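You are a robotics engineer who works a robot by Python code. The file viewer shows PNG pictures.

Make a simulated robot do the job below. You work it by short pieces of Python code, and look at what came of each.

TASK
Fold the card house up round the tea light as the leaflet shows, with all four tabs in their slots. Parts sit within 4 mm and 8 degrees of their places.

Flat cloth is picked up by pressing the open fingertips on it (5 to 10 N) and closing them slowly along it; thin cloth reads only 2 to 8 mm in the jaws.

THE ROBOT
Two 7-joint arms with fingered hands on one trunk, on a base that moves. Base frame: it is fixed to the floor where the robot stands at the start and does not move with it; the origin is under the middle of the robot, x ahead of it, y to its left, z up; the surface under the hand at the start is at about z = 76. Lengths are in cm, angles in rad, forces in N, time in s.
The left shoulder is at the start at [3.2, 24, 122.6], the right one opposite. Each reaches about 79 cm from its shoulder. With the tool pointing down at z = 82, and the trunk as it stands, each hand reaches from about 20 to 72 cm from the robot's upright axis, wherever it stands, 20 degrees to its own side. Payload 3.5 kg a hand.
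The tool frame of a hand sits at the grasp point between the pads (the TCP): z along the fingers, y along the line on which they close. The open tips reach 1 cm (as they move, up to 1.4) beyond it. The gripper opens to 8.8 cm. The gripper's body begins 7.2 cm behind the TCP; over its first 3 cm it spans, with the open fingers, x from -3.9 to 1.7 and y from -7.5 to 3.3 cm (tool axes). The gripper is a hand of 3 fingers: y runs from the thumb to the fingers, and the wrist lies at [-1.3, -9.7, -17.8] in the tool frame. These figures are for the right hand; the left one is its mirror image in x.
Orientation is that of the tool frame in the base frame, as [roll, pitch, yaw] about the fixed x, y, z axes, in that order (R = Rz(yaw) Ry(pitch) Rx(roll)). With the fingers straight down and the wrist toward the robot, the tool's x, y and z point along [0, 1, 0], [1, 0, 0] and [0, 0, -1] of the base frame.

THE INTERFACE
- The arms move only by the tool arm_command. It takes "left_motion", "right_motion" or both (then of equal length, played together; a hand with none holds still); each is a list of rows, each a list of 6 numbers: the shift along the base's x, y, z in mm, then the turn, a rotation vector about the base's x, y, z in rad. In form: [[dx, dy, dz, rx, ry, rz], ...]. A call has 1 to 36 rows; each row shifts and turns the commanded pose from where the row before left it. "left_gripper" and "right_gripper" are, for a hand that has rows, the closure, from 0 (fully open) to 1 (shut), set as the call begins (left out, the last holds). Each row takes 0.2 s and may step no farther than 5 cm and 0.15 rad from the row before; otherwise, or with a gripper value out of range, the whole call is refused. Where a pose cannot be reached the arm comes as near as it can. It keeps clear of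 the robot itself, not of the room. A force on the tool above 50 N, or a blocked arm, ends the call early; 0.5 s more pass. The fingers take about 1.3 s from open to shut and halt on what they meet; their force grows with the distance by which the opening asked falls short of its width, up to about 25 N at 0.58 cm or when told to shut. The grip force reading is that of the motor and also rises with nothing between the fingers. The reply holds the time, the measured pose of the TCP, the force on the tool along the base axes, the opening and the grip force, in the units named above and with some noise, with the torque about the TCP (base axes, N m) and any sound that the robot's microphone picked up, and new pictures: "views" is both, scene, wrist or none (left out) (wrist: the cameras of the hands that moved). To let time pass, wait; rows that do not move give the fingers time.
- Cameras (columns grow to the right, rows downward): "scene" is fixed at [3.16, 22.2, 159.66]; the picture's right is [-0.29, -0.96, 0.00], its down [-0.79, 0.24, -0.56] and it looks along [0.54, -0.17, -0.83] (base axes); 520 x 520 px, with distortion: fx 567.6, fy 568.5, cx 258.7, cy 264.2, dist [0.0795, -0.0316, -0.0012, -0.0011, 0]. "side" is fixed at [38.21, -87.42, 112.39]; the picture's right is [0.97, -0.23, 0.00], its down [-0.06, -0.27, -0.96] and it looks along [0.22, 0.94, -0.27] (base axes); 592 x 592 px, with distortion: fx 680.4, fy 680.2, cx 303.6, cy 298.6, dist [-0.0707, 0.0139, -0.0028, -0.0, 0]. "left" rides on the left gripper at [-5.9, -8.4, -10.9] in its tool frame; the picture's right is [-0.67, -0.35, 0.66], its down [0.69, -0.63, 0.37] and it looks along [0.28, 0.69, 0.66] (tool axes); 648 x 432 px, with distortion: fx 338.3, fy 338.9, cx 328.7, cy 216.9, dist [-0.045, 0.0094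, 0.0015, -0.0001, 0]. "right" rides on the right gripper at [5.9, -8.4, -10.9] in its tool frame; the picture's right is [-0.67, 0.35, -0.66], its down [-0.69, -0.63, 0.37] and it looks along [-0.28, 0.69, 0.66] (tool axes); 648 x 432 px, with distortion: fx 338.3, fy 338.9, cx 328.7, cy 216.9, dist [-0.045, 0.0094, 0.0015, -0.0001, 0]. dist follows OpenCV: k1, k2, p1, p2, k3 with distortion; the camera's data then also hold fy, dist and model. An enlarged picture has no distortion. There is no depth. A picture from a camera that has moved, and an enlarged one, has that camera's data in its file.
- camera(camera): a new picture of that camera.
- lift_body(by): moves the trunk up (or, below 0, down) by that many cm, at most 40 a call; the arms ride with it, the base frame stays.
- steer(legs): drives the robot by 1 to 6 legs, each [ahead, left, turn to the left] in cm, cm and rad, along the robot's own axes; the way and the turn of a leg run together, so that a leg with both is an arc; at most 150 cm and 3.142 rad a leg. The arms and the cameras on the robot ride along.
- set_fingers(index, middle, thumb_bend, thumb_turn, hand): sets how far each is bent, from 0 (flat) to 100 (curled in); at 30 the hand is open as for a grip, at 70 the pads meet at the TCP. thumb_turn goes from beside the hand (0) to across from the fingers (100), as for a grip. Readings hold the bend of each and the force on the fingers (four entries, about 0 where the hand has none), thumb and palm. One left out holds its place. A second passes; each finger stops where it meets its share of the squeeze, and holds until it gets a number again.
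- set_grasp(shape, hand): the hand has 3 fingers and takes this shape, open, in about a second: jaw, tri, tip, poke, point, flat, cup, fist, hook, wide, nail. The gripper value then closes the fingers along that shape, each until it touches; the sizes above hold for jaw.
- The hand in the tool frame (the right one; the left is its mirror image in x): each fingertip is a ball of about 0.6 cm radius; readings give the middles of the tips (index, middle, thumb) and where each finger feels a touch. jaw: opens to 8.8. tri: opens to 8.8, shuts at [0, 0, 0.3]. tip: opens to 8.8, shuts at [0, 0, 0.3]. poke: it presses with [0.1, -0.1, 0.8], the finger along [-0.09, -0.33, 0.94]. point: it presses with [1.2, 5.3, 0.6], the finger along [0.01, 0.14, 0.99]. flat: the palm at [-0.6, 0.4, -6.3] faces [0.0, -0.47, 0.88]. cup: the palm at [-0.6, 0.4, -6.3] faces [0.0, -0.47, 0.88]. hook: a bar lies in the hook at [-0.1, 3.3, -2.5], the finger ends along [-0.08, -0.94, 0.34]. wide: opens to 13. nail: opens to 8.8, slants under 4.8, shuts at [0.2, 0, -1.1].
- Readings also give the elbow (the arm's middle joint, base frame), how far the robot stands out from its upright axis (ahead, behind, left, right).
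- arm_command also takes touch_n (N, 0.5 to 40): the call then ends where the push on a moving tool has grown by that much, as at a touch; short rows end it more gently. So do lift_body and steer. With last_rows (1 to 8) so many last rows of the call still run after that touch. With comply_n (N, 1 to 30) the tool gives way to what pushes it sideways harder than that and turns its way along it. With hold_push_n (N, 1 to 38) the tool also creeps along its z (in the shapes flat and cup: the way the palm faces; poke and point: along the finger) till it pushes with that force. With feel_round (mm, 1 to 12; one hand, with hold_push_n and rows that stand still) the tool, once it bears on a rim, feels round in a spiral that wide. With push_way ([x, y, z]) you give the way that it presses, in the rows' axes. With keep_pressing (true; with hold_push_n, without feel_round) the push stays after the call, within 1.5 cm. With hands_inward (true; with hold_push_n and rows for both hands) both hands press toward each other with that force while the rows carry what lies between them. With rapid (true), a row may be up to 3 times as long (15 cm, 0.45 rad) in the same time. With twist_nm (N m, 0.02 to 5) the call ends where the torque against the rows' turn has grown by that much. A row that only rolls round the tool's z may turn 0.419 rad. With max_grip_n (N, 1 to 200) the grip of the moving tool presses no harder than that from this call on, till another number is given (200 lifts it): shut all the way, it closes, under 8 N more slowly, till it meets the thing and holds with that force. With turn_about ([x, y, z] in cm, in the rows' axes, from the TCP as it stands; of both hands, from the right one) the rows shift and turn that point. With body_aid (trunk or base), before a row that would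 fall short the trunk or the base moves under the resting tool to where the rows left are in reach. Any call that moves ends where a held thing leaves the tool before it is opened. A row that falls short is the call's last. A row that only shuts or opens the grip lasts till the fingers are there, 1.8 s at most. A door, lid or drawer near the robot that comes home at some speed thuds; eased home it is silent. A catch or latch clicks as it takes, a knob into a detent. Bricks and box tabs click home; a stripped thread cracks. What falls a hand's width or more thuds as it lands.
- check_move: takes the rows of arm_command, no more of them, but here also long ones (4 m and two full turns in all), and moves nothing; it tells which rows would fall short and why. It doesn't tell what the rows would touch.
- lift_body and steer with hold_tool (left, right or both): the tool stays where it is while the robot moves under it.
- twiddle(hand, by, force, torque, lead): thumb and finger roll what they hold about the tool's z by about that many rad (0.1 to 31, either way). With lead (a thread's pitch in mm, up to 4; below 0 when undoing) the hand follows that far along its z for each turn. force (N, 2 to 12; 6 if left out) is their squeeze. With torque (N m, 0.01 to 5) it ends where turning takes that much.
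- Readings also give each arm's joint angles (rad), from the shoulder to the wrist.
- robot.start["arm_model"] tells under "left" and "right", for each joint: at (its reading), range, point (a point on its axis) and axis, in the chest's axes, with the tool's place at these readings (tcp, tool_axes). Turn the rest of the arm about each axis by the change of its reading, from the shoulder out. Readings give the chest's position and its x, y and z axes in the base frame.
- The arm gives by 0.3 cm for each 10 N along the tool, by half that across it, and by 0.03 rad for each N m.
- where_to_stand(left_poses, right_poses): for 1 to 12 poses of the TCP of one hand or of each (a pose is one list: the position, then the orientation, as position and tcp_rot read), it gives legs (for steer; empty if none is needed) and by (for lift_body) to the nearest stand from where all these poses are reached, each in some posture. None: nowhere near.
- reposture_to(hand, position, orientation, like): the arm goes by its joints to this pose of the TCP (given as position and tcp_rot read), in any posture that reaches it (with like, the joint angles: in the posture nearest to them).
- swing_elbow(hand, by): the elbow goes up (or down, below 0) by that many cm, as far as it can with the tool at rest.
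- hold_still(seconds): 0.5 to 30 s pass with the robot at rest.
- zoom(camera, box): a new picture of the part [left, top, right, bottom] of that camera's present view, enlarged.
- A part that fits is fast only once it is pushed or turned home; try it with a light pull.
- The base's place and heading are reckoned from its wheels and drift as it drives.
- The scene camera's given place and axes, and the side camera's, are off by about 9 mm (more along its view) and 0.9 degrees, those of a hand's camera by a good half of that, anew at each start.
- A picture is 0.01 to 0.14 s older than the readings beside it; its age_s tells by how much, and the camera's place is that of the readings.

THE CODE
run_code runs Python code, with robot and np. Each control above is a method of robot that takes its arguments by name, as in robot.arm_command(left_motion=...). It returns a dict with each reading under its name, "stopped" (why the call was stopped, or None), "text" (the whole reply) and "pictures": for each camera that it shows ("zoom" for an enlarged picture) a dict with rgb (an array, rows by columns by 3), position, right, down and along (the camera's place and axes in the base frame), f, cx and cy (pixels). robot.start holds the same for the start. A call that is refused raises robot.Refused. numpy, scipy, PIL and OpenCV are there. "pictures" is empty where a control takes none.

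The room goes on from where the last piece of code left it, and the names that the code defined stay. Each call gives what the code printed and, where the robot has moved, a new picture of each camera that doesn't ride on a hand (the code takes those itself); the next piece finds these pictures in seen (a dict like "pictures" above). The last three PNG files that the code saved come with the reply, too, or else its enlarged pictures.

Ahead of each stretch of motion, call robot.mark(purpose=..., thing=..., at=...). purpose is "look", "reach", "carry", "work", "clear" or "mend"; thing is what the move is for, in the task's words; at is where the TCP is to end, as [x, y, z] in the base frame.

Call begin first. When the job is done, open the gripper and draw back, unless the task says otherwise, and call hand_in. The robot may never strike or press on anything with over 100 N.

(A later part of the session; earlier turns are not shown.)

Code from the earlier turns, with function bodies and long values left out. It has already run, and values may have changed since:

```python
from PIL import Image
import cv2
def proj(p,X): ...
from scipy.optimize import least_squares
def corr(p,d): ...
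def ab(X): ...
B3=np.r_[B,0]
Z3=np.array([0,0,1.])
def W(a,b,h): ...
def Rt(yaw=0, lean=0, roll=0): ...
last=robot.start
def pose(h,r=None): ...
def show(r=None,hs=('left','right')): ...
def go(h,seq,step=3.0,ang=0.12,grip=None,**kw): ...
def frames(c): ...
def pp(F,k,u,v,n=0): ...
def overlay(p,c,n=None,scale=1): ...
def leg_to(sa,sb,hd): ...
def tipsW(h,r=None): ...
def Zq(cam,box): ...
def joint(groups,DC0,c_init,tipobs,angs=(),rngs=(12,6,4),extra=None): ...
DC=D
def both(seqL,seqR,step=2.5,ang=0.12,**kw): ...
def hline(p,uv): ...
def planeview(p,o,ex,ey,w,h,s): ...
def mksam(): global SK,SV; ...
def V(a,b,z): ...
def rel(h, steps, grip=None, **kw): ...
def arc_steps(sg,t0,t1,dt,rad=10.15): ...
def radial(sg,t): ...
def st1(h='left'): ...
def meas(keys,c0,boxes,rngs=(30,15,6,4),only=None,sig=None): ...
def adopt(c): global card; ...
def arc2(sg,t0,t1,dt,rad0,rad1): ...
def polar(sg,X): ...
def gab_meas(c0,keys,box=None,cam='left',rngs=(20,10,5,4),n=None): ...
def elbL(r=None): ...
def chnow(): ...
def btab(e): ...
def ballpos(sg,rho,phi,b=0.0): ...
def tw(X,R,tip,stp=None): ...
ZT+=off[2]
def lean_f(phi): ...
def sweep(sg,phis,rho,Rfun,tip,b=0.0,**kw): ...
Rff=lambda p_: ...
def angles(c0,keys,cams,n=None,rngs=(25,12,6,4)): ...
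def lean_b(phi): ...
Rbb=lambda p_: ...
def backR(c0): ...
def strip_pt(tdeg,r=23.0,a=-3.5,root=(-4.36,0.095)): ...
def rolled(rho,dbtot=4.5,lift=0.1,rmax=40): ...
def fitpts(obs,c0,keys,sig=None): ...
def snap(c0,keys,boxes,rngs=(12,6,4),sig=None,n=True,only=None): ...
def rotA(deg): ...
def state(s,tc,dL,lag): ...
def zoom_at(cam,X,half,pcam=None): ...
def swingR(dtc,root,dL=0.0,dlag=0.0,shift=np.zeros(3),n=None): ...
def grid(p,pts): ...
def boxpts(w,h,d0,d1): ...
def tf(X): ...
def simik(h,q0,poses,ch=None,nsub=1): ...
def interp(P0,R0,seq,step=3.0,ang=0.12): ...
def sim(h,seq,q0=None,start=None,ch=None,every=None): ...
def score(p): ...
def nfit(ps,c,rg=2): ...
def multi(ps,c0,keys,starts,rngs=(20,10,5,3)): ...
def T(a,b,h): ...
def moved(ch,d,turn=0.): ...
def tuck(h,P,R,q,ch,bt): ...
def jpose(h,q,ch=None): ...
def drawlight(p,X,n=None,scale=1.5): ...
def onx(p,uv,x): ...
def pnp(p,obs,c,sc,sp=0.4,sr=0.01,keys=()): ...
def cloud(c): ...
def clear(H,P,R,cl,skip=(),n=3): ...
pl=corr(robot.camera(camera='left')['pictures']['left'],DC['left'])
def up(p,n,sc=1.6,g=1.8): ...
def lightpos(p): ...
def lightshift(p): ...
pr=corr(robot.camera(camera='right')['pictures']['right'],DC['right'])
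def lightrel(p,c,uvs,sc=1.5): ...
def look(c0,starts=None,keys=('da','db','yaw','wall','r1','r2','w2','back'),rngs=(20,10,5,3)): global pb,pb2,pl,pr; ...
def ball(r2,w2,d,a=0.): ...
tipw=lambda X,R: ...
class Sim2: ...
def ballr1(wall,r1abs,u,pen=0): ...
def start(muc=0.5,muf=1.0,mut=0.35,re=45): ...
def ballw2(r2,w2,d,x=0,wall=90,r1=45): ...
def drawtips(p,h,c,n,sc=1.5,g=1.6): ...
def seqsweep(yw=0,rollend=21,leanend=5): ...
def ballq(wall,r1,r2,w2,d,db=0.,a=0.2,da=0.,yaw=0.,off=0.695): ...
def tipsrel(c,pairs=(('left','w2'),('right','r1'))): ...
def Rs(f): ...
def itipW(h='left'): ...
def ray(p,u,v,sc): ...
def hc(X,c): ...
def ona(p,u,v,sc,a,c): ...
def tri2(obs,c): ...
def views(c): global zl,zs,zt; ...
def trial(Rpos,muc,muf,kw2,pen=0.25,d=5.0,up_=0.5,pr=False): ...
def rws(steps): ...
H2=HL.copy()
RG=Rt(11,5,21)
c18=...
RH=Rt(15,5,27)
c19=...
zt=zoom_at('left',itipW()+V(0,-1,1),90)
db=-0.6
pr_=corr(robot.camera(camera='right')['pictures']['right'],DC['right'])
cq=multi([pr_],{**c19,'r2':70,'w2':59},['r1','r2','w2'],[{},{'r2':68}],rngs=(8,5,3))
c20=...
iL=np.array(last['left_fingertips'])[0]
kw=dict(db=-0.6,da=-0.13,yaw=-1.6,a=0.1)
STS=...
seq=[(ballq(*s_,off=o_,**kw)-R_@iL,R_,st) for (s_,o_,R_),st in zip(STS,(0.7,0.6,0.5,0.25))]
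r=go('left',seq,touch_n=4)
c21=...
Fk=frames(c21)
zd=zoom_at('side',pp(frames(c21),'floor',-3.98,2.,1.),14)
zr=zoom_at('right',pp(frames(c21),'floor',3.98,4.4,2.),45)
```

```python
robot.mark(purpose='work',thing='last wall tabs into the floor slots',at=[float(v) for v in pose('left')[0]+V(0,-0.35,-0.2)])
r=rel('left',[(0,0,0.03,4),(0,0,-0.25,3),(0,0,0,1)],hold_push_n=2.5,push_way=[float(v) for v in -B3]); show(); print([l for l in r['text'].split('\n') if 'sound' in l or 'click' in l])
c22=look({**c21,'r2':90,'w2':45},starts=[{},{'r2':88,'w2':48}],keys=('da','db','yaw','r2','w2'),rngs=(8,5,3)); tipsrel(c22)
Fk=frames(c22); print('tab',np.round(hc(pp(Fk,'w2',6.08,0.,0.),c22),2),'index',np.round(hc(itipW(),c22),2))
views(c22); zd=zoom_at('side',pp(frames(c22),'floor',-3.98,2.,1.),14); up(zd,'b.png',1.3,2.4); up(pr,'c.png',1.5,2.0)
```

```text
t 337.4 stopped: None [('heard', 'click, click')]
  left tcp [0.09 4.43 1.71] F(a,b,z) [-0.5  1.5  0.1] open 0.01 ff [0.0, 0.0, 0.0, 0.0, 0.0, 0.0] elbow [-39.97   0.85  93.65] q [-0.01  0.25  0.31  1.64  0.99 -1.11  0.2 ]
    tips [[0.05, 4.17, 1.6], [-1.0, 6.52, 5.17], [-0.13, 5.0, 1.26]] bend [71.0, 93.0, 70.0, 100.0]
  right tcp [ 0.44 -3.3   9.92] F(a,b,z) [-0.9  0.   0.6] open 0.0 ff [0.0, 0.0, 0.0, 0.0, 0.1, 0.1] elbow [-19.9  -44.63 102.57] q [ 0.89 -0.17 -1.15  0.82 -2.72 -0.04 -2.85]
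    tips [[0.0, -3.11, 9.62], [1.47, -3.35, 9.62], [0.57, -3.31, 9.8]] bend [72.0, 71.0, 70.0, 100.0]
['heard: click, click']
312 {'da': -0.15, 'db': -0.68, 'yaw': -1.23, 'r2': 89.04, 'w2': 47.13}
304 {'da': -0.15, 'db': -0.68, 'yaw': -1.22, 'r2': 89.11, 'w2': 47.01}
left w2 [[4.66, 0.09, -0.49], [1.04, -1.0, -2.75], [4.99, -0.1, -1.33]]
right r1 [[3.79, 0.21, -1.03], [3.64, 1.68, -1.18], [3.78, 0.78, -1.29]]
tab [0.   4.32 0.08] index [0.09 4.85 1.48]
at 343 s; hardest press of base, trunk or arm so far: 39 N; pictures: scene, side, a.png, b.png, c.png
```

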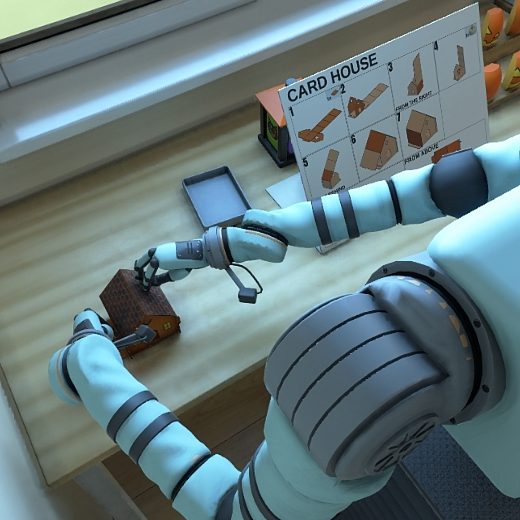

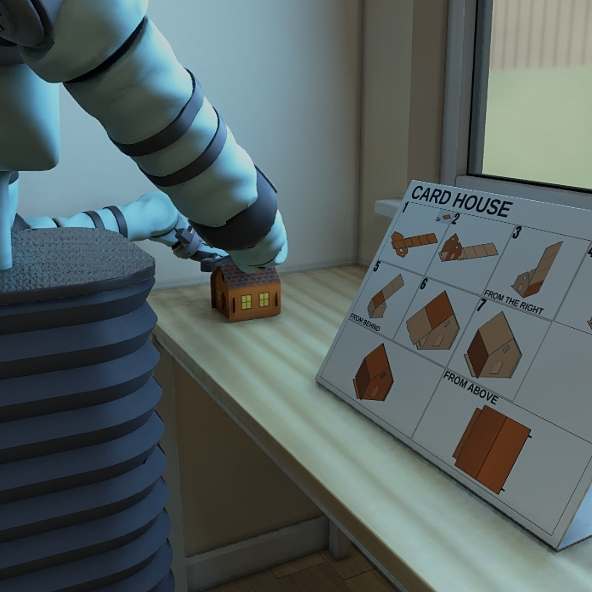

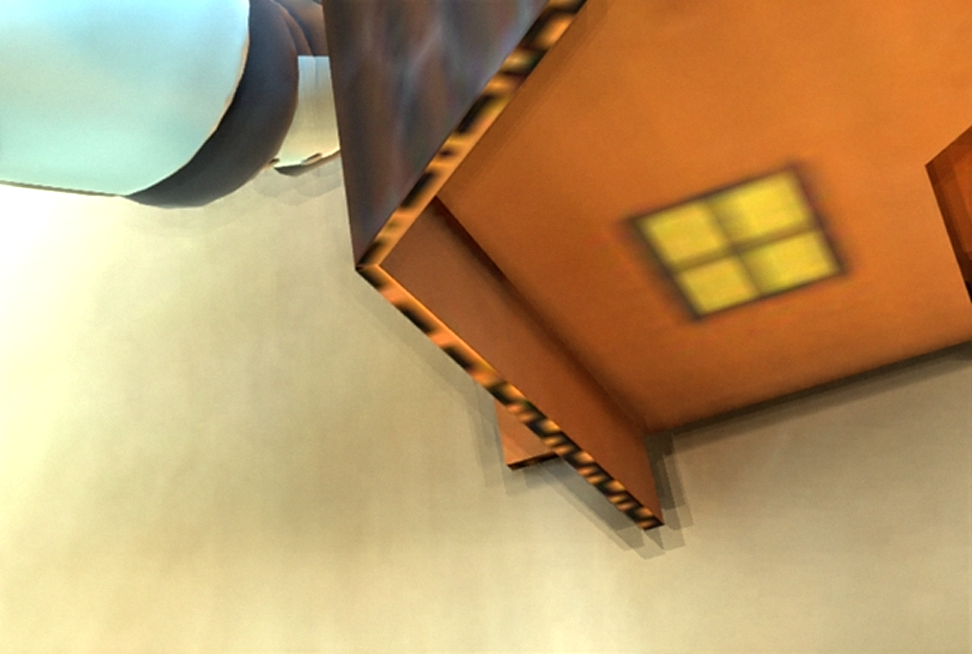

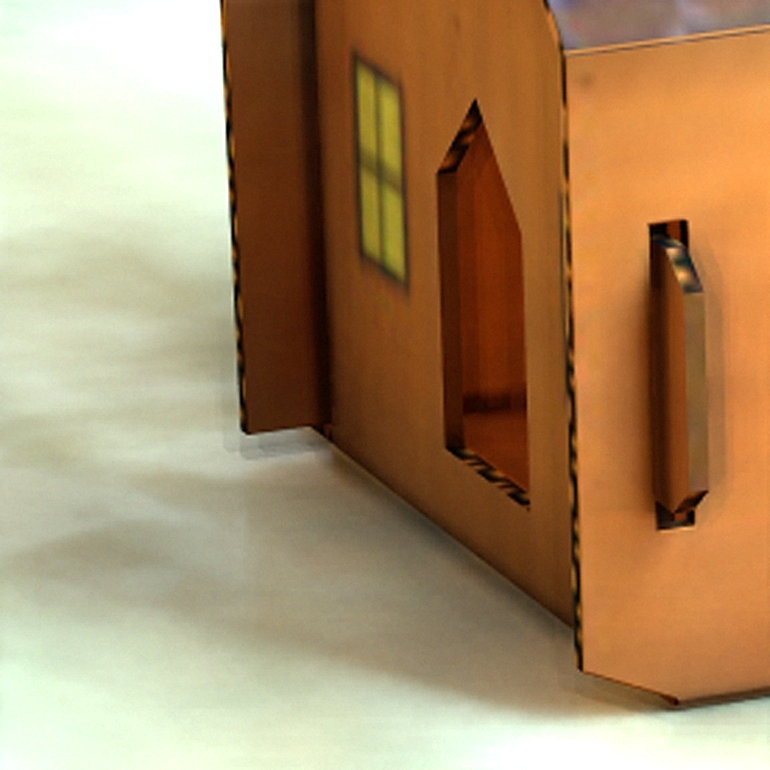

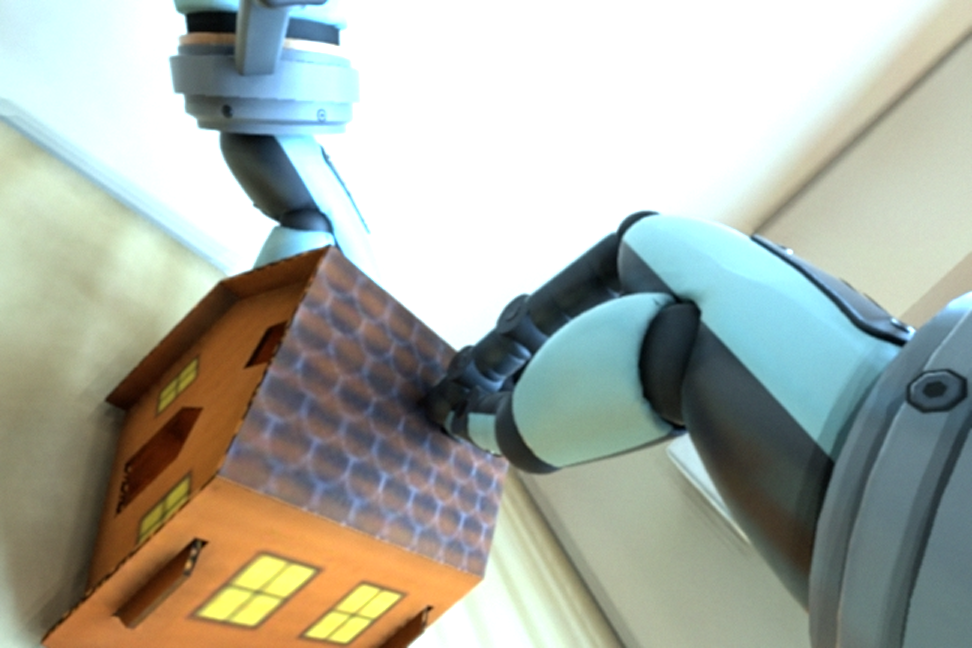

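```python
PL,RL=pose('left'); seq=[(PL+V(0,0.9,0.15),RL,0.35),(PL+V(-1.5,1.9,0.7),RL,0.8),(PL+V(-4.5,1.6,1.2),RL,1.0)]
sim('left',seq)
robot.mark(purpose='clear',thing='card house',at=[float(v) for v in seq[-1][0]])
r=go('left',seq); show()
c23=look({**c22,'r2':89.5,'w2':45},starts=[{},{'r2':88,'w2':46}],keys=('da','db','yaw','wall','r1','r2','w2'),rngs=(6,4,3))
print('left cam',np.round(hc(np.asarray(pl['position']),c23),1))
Fk=frames(c23); print('tab',np.round(hc(pp(Fk,'w2',6.08,0.,0.),c23),2))
zl=zoom_at('left',pp(Fk,'floor',-3.98,0.,4.),110); up(zl,'c.png',1.6,2.6)
zd=zoom_at('side',pp(Fk,'floor',-3.98,2.,1.),14); up(zd,'b.png',1.3,2.4)
```

```text
tcp [0.1 5.3 1.9] q [ 0.01  0.27  0.32  1.61  1.01 -1.11  0.19] elbow_t [-39.    1.4  17.9] wrist_t [-11.8  10.4  17.2] err 0.0
  tcp [-1.4  6.3  2.4] q [-0.03  0.29  0.33  1.65  1.05 -1.13  0.19] elbow_t [-40.4   2.   18. ] wrist_t [-13.3  11.4  17.7] err 0.01
  tcp [-4.4  6.   2.9] q [-0.12  0.28  0.34  1.76  1.07 -1.15  0.2 ] elbow_t [-43.4   1.6  18.1] wrist_t [-16.3  11.1  18.2] err 0.01
t 345.1 stopped: None []
  left tcp [-4.46  5.87  3.07] F(a,b,z) [ 0.3 -0.2  0.3] open 0.01 ff [0.1, 0.0, 0.0, 0.0, 0.0, 0.1] elbow [-44.17   1.87  93.98] q [-0.14  0.28  0.33  1.78  1.07 -1.14  0.21]
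    tips [[-4.5, 5.6, 2.96], [-5.55, 7.95, 6.54], [-4.67, 6.44, 2.62]] bend [71.0, 93.0, 70.0, 100.0]
  right tcp [ 0.43 -3.28  9.91] F(a,b,z) [-0.1 -0.8  0.7] open 0.0 ff [0.1, 0.1, 0.1, 0.0, 0.0, 0.0] elbow [-20.05 -44.45 102.44] q [ 0.89 -0.17 -1.15  0.82 -2.72 -0.04 -2.84]
    tips [[-0.07, -3.0, 9.65], [1.45, -3.33, 9.61], [0.56, -3.28, 9.79]] bend [72.0, 71.0, 70.0, 100.0]
388 {'da': -0.13, 'db': -0.59, 'yaw': -1.09, 'wall': 89.44, 'r1': 44.59, 'r2': 89.01, 'w2': 47.99}
387 {'da': -0.13, 'db': -0.59, 'yaw': -1.09, 'wall': 89.43, 'r1': 44.61, 'r2': 89.0, 'w2': 47.98}
left cam [-13.4   3.   14.9]
tab [-0.    4.31  0.24]
at 349 s; hardest press of base, trunk or arm so far: 39 N; pictures: scene, side, a.png, c.png, b.png
```

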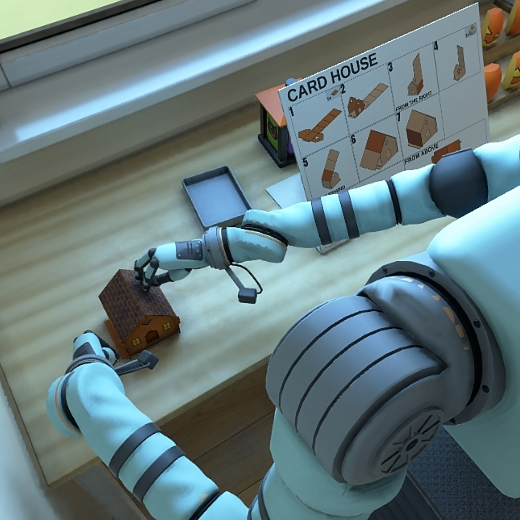

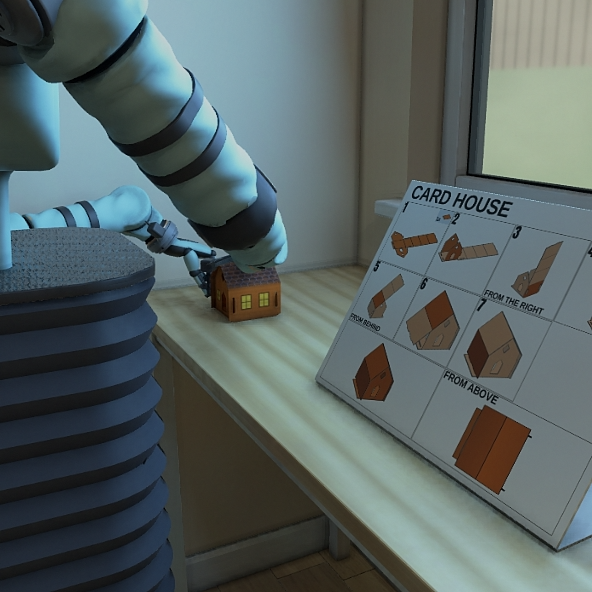

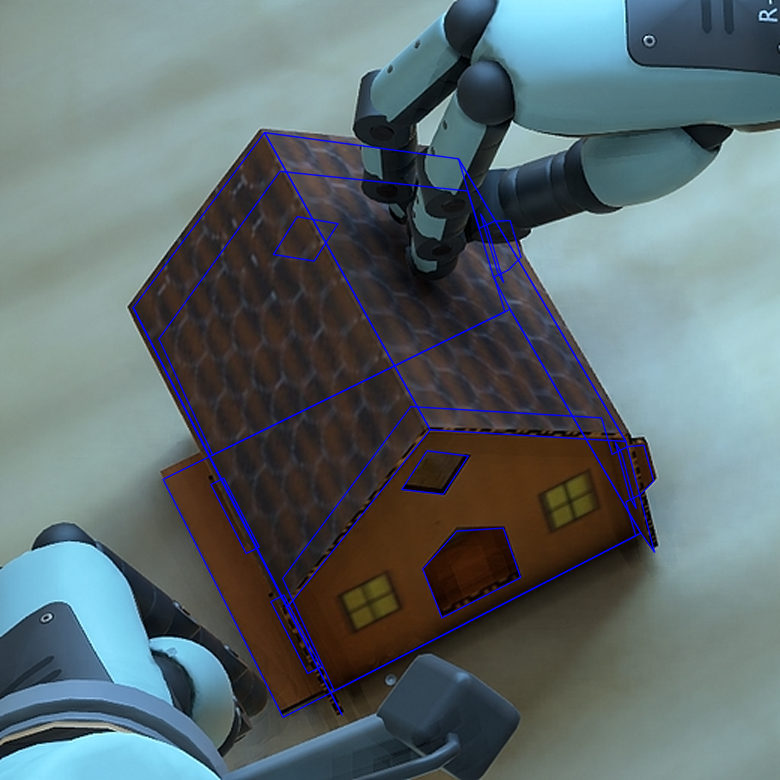

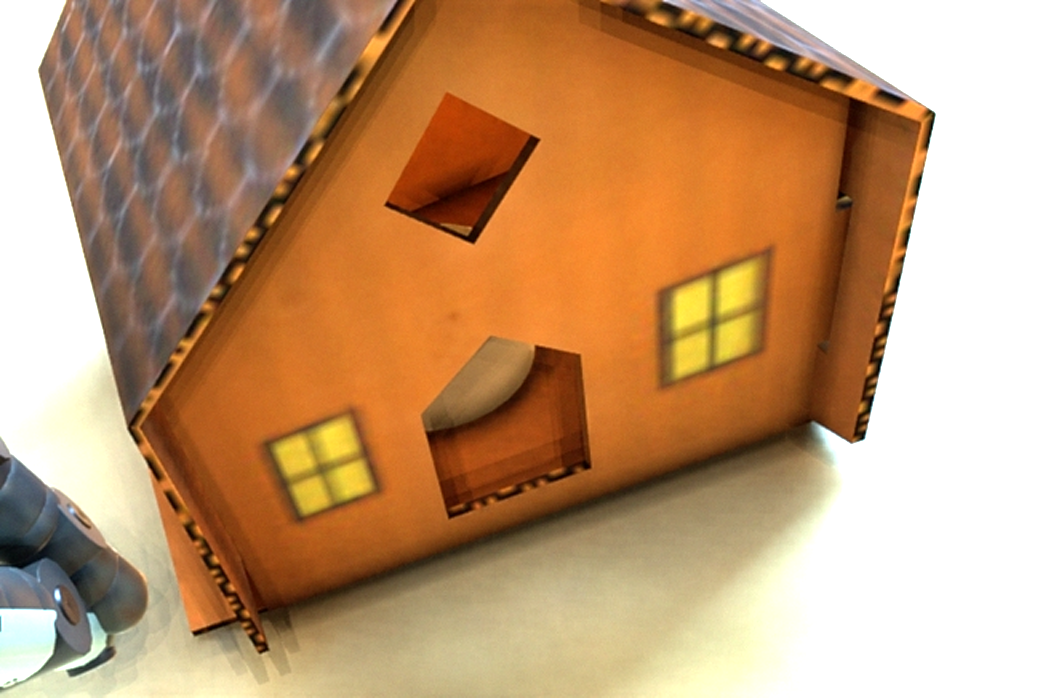

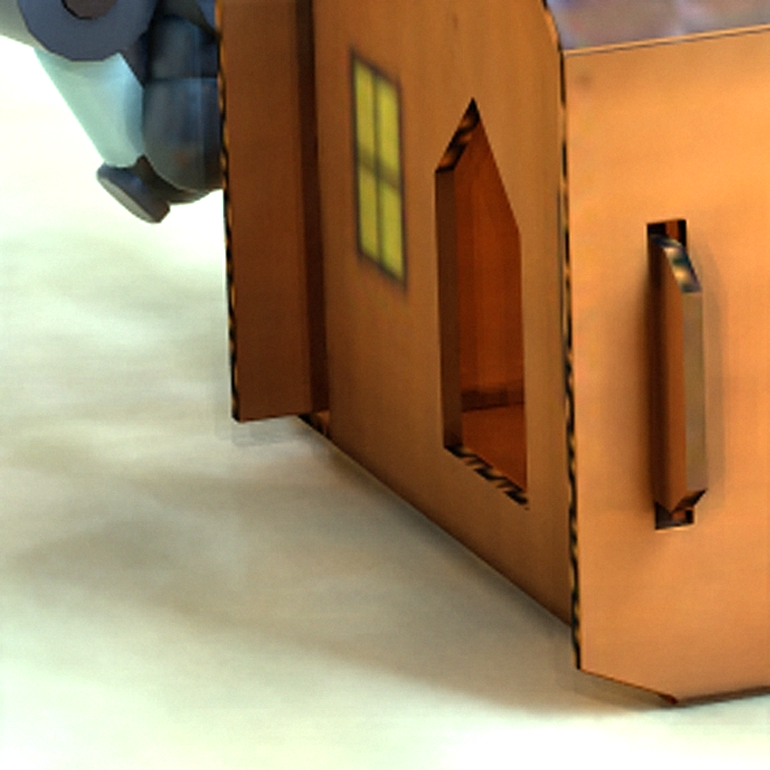

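```python
Fk=frames(c23); X0=pp(Fk,'floor',-3.98,4.5,0.095)
for nm,d in (('a',Fk['floor'][1]),('b',Fk['floor'][2]),('z',Z3)): print(nm,np.round((proj(zd,X0+0.1*d)-proj(zd,X0))[0]*10*1.3,1))
acc=[]
for i in range(4):
    z_=zoom_at('side',X0+V(-0.3,0,0.2),7); acc.append(np.asarray(z_['rgb']).astype('float32'))
zz=dict(z_); zz['rgb']=np.mean(acc,0); up(zz,'a.png',1.4,2.2)
for nm,d in (('a',Fk['floor'][1]),('b',Fk['floor'][2]),('z',Z3)): print(nm,np.round((proj(zz,X0+0.1*d)-proj(zz,X0))[0]*10*1.4,1))
z2=zoom_at('left',X0,30); up(z2,'b.png',1.6,2.6)
z3=zoom_at('scene',pp(Fk,'floor',0.,4.8,0.),30); up(z3,'c.png',1.6,2.6)
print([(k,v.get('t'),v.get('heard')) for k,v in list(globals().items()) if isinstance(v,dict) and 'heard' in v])
```

```text
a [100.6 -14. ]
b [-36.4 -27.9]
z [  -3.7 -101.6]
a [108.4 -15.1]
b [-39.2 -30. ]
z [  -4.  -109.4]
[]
at 355 s; hardest press of base, trunk or arm so far: 39 N; pictures: a.png, b.png, c.png
```

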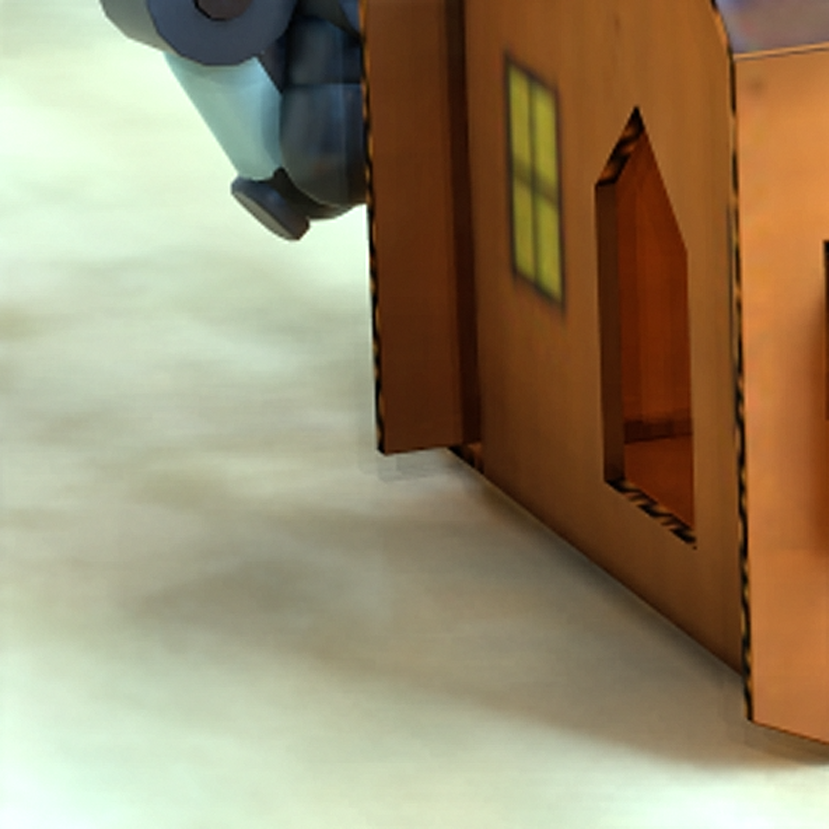

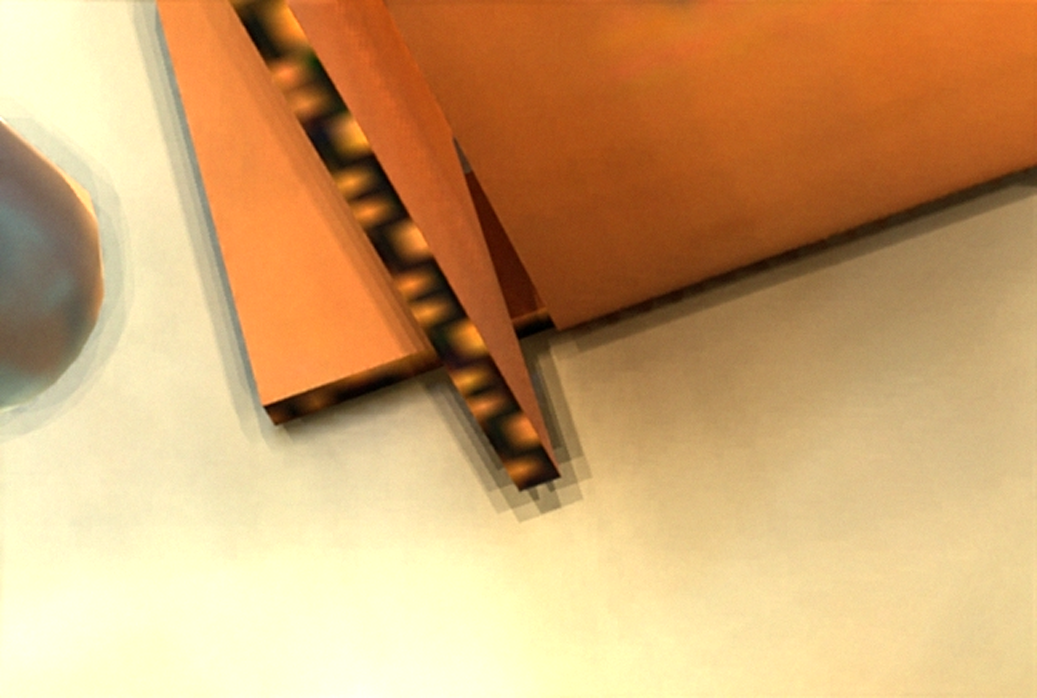

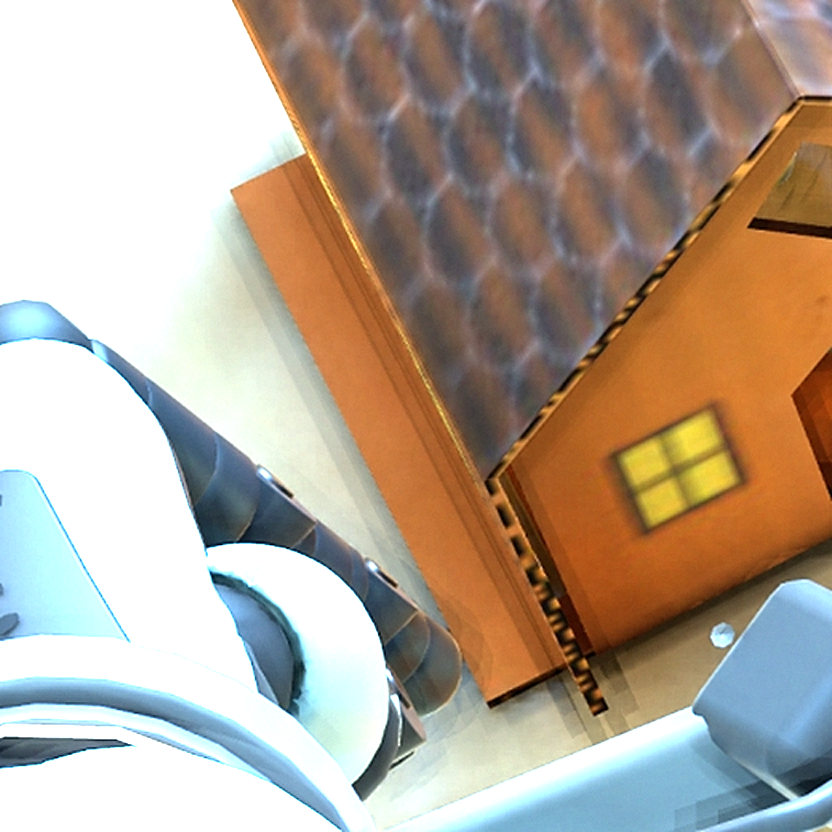

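```python
Fk=frames(c23)
zdoor=zoom_at('left',pp(Fk,'floor',-3.98,0.,2.6),40); up(zdoor,'a.png',1.6,3.0)
zdia=zoom_at('scene',pp(Fk,'floor',-3.98,0.,5.),26); up(zdia,'b.png',1.6,3.0)
zrb=zoom_at('right',pp(Fk,'floor',3.98,0.,3.),70); up(zrb,'c.png',1.6,3.0)
obsL=[('floor',-3.98,5.6,0.095,(193,632)),('front',0.,4.21,-0.095,(272,611)),('front',0.8,1.09,-0.095,(450,518)),('front',0.8,-1.09,-0.095,(590,467)),('front',3.38,1.09,-0.095,(421,415)),('front',4.27,0.,-0.095,(491,336)),('front',3.38,-1.09,-0.095,(580,354)),
 ('front',6.1,0.,-0.095,(474,243)),('front',7.14,0.87,-0.095,(385,205)),('front',7.14,-0.87,-0.095,(540,139)),('front',8.18,0.,-0.095,(447,93))]
zlc,res=pnp(zl,obsL,c23,1.6); print(np.round(res,1).tolist())
def onh(p,u,v,sc,h,c):
    o,d=ray(p,u,v,sc); O_=frames(c)['floor'][0]; t=(O_[2]-0.095+h-o[2])/d[2]; return hc(o+t*d,c)
pts=np.array([onh(zlc,u,v,1.6,0.19,c23)[:2] for u,v in ((428,432),(450,429),(475,421),(500,407),(520,388),(531,368),(535,348))]); print(np.round(pts,2))
for rad in (1.7,1.8,1.9):
    s_=least_squares(lambda x:np.hypot(*(pts-x).T)-rad,[0,0]); print(rad,np.round(s_.x,2),np.round(s_.fun,2))
```

```text
rms 1.05 [-0.054 -0.14  -0.226  0.011 -0.008 -0.006]
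[[-0.5, -0.4], [0.6, 0.0], [-0.4, -0.1], [0.4, -0.2], [0.5, 0.0], [0.5, 3.5], [-0.1, 0.2], [-0.4, -2.4], [0.7, -1.0], [-1.1, -0.6], [0.1, 1.0]]
[[-1.81  0.63]
 [-1.92  0.28]
 [-1.95 -0.14]
 [-1.86 -0.62]
 [-1.63 -1.07]
 [-1.3  -1.42]
 [-0.91 -1.67]]
1.7 [-0.25 -0.08] [ 0.01  0.   -0.   -0.01 -0.01 -0.    0.02]
1.8 [-0.15 -0.04] [-0.01  0.    0.    0.    0.   -0.01 -0.  ]
1.9 [-0.04 -0.  ] [-0.02 -0.    0.01  0.02  0.01 -0.01 -0.02]
at 358 s; hardest press of base, trunk or arm so far: 39 N; pictures: a.png, b.png, c.png
```

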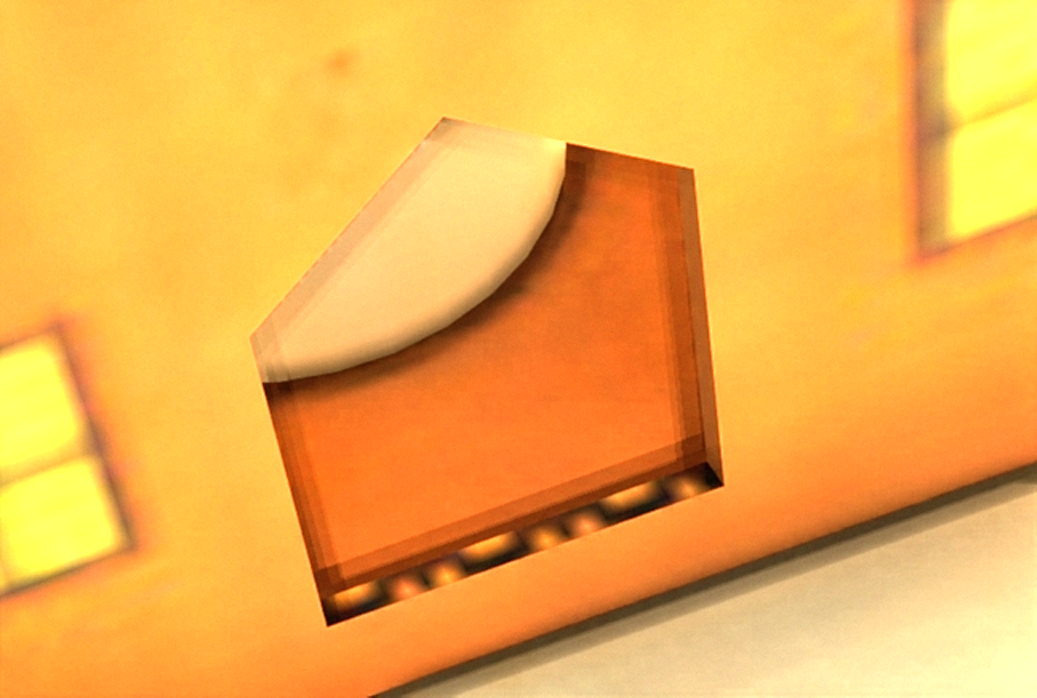

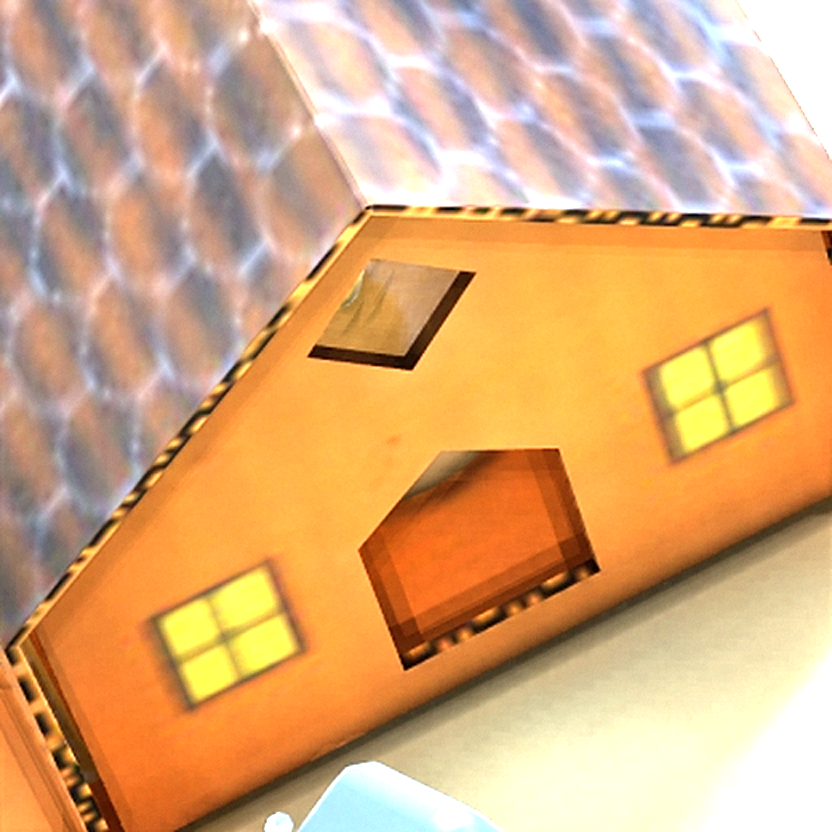

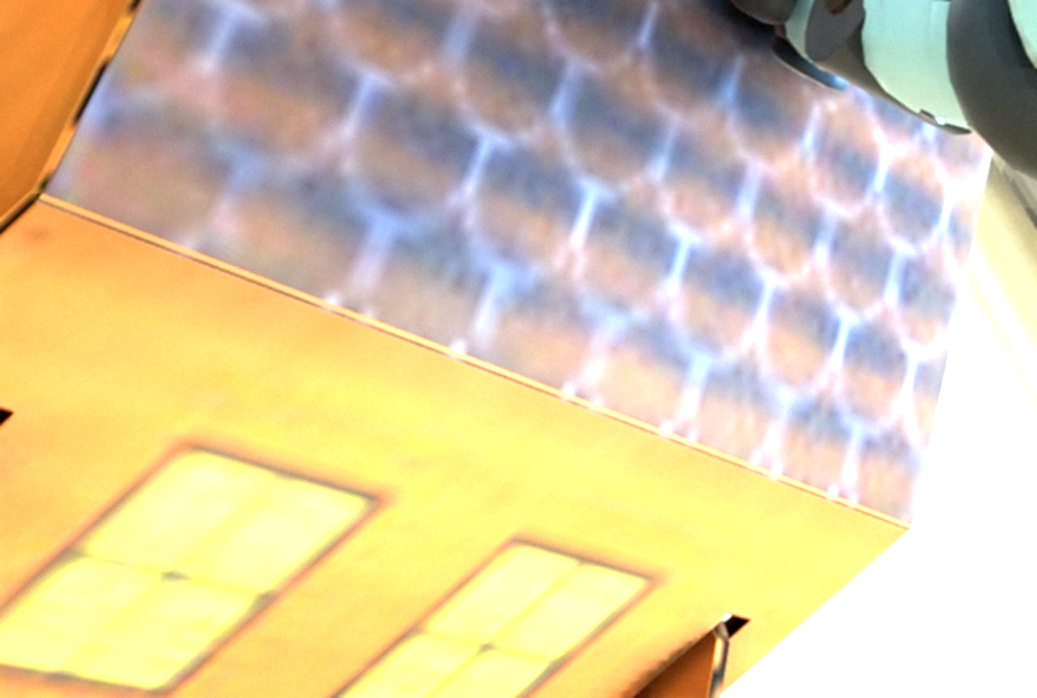

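```python
iL=np.array(last['left_fingertips'])[0]; PL,RL=pose('left'); Fk=frames(c23)
Xc=pp(Fk,'r2',5.1,0.,-0.65); print(np.round(ab(Xc)[0]-[0,0,ZT],2))
seq=[(W(-3.0,5.7,6.3)-RG@iL,RG,1.5),(W(-1.2,4.9,8.2)-RG@iL,RG,1.2),(Xc+V(0,0.12,0.55)-RG@iL,RG,0.7)]
sim('left',seq); cl=cloud(c23)
print([clear(H2,P,R,cl,n=1) for P,R in interp(PL,RL,seq)])
robot.mark(purpose='reach',thing='second roof half',at=[float(v) for v in seq[-1][0]])
r=go('left',seq); show(hs=('left',))
robot.mark(purpose='work',thing='floor tabs (press them home)',at=[float(v) for v in Xc-RG@iL])
pw=V(0,-0.25,-1); pw/=np.linalg.norm(pw)
r=rel('left',[(0,0,0,15)],hold_push_n=3,push_way=[float(v) for v in pw]); show()
zd1=zoom_at('side',pp(Fk,'floor',-3.98,2.,1.),14); up(zd1,'b.png',1.3,2.4)
zl1=zoom_at('left',pp(Fk,'floor',-3.98,4.4,3.),70); up(zl1,'a.png',1.6,2.4)
```

```text
[-0.05  3.47  7.67]
  tcp [-3.   6.   6.4] q [-0.09  0.32  0.34  1.83  1.09 -1.25  0.33] elbow_t [-42.2   2.9  18.4] wrist_t [-14.8  11.1  21.6] err 0.0
  tcp [-1.2  5.2  8.3] q [-0.03  0.33  0.33  1.84  1.07 -1.31  0.42] elbow_t [-40.4   3.1  18.4] wrist_t [-13.   10.3  23.5] err 0.0
  tcp [-0.   3.9  8.3] q [ 0.    0.31  0.3   1.84  1.02 -1.31  0.44] elbow_t [-39.3   2.5  18.2] wrist_t [-11.9   9.   23.6] err 0.01
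['itip-w2 1.0', 'itip-w2 1.1', 'itip-w2 1.1', 'itip-w2 0.9', 'itip-w2 1.0', 'itip-r2 1.3', 'itip-r2 1.0', 'itip-r2 0.7', 'itip-r2 0.4']
t 360.6 stopped: None []
  left tcp [-0.17  3.9   8.2 ] F(a,b,z) [ 0.4 -0.8 -0.8] open 0.01 ff [0.1, 0.0, 0.0, 0.1, 0.0, 0.1] elbow [-40.05   2.5   94.02] q [-0.01  0.31  0.3   1.85  1.03 -1.32  0.45]
    tips [[-0.21, 3.63, 8.1], [-1.25, 6.03, 11.65], [-0.39, 4.47, 7.74]] bend [71.0, 93.0, 70.0, 100.0]
t 363.9 stopped: None [('heard', 'click, click')]
  left tcp [-0.22  3.76  7.69] F(a,b,z) [0.7 1.6 2.2] open 0.01 ff [0.0, 0.1, 0.0, 0.0, 0.0, 0.1] elbow [-39.87   2.38  94.18] q [-0.01  0.3   0.3   1.84  1.02 -1.3   0.43]
    tips [[-0.26, 3.49, 7.59], [-1.3, 5.87, 11.14], [-0.44, 4.33, 7.23]] bend [71.0, 93.0, 70.0, 100.0]
  right tcp [ 0.38 -3.19  9.9 ] F(a,b,z) [-0.3 -1.8  0. ] open 0.0 ff [0.0, 0.0, 0.1, 0.0, 0.0, 0.1] elbow [-19.9  -44.52 102.29] q [ 0.89 -0.17 -1.15  0.82 -2.72 -0.04 -2.85]
    tips [[-0.06, -3.08, 9.66], [1.4, -3.24, 9.6], [0.51, -3.2, 9.78]] bend [72.0, 71.0, 70.0, 100.0]
at 365 s; hardest press of base, trunk or arm so far: 39 N; pictures: scene, side, b.png, a.png
```

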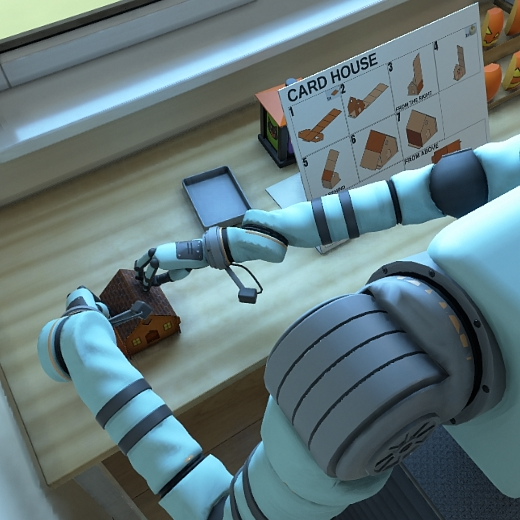

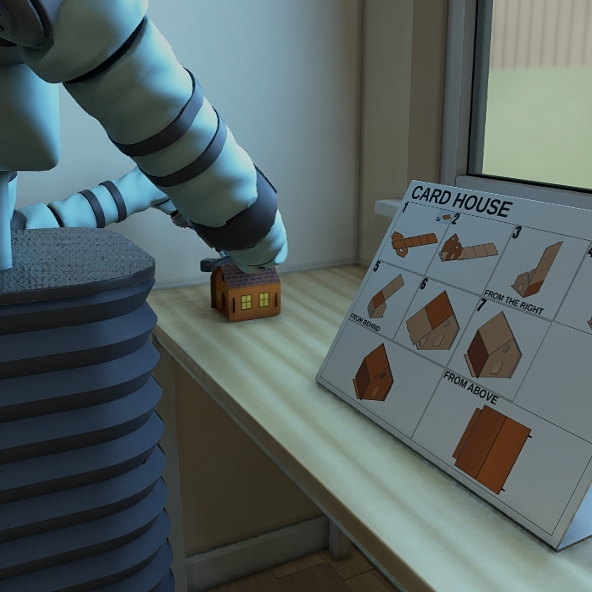

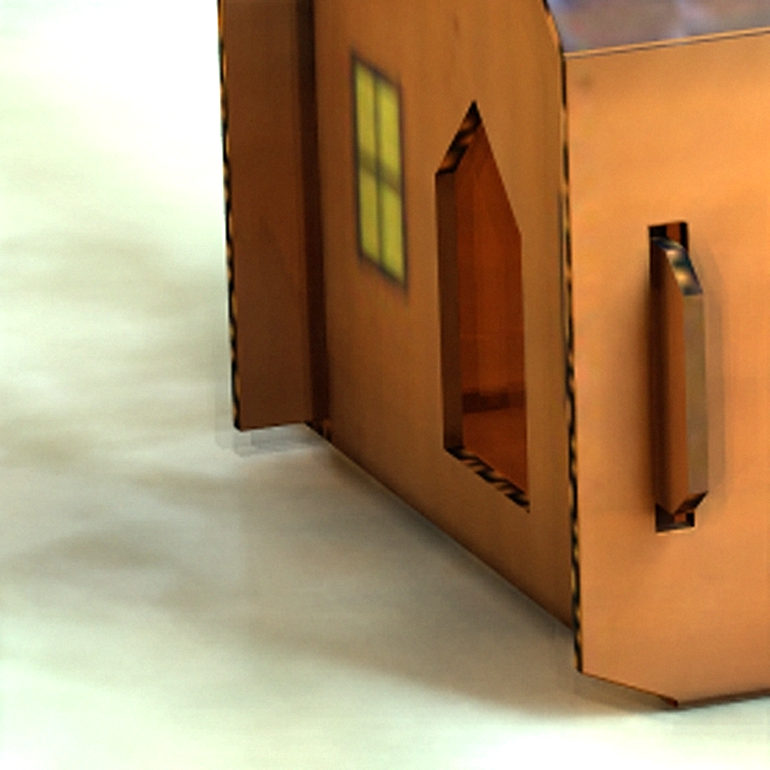

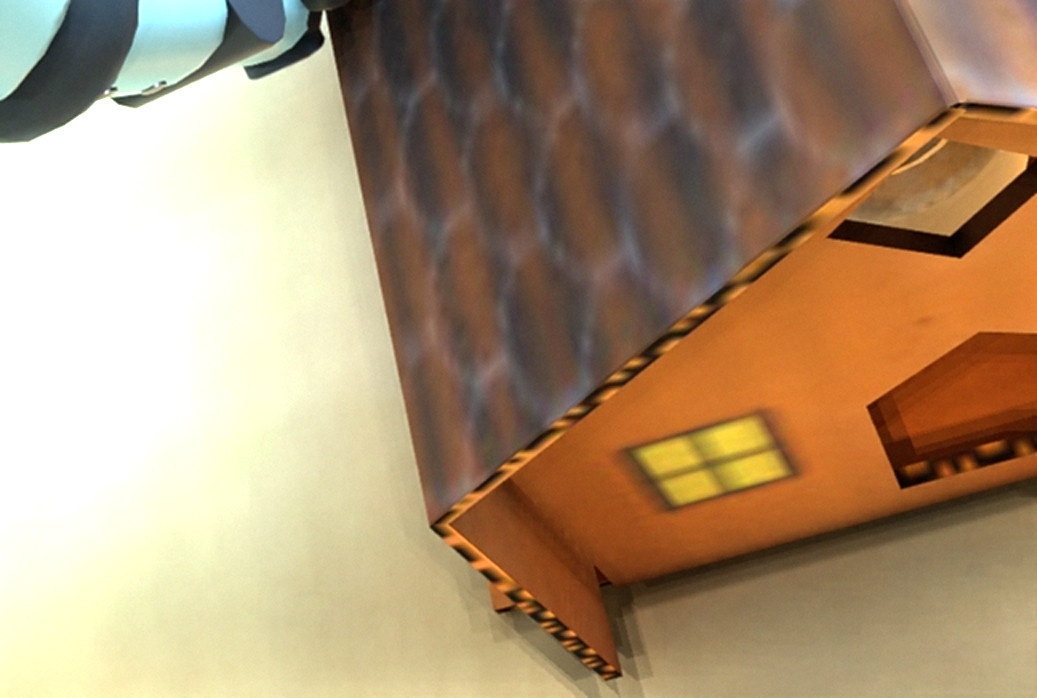

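```python
def sidegap(n=3,name=None):
    acc=[]
    for i in range(n):
        z_=corr(Zq('side',SB),DC['side']); acc.append(np.asarray(z_['rgb']).astype('float32'))
    im=np.mean(acc,0); return im
p_=corr(robot.camera(camera='side')['pictures']['side'],DC['side']); u,v=proj(p_,pp(frames(c23),'floor',-3.98,3.,2.5))[0]; SB=[u-50,v-50,u+50,v+50]
imP=sidegap()
robot.mark(purpose='clear',thing='second roof half',at=[float(v) for v in pose('left')[0]+V(0,0.45,0.6)])
r=rel('left',[(0,0.1,0.15,3),(0,0.35,0.45,2),(0,0,0,3)]); show()
imR=sidegap()
def crop(im,box=(150,300,400,470),sc=4,g=2.4): return np.clip(cv2.resize(im[box[1]:box[3],box[0]:box[2]],None,fx=sc,fy=sc,interpolation=cv2.INTER_CUBIC)*g,0,255).astype('uint8')
Image.fromarray(np.clip(imR*2,0,255).astype('uint8')).save('a.png')
Image.fromarray(np.vstack([crop(imP,(160,400,410,520)),crop(imR,(160,400,410,520))])).save('b.png')
```

```text
t 369.5 stopped: None []
  left tcp [-0.1   4.08  8.07] F(a,b,z) [ 0.6 -0.5  1.1] open 0.01 ff [0.0, 0.2, 0.0, 0.1, 0.0, 0.0] elbow [-39.76   2.86  94.09] q [-0.01  0.32  0.3   1.84  1.03 -1.31  0.44]
    tips [[-0.29, 3.74, 7.95], [-1.18, 6.19, 11.52], [-0.32, 4.65, 7.62]] bend [71.0, 93.0, 70.0, 100.0]
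  right tcp [ 0.39 -3.18  9.9 ] F(a,b,z) [ 0.1 -0.5  0.5] open 0.0 ff [0.0, 0.0, 0.0, 0.1, 0.0, 0.0] elbow [-19.9  -44.52 102.29] q [ 0.89 -0.17 -1.15  0.82 -2.72 -0.04 -2.85]
    tips [[-0.05, -2.89, 9.6], [1.42, -3.24, 9.6], [0.52, -3.19, 9.78]] bend [72.0, 71.0, 70.0, 100.0]
at 370 s; hardest press of base, trunk or arm so far: 39 N; pictures: scene, side, a.png, b.png
```

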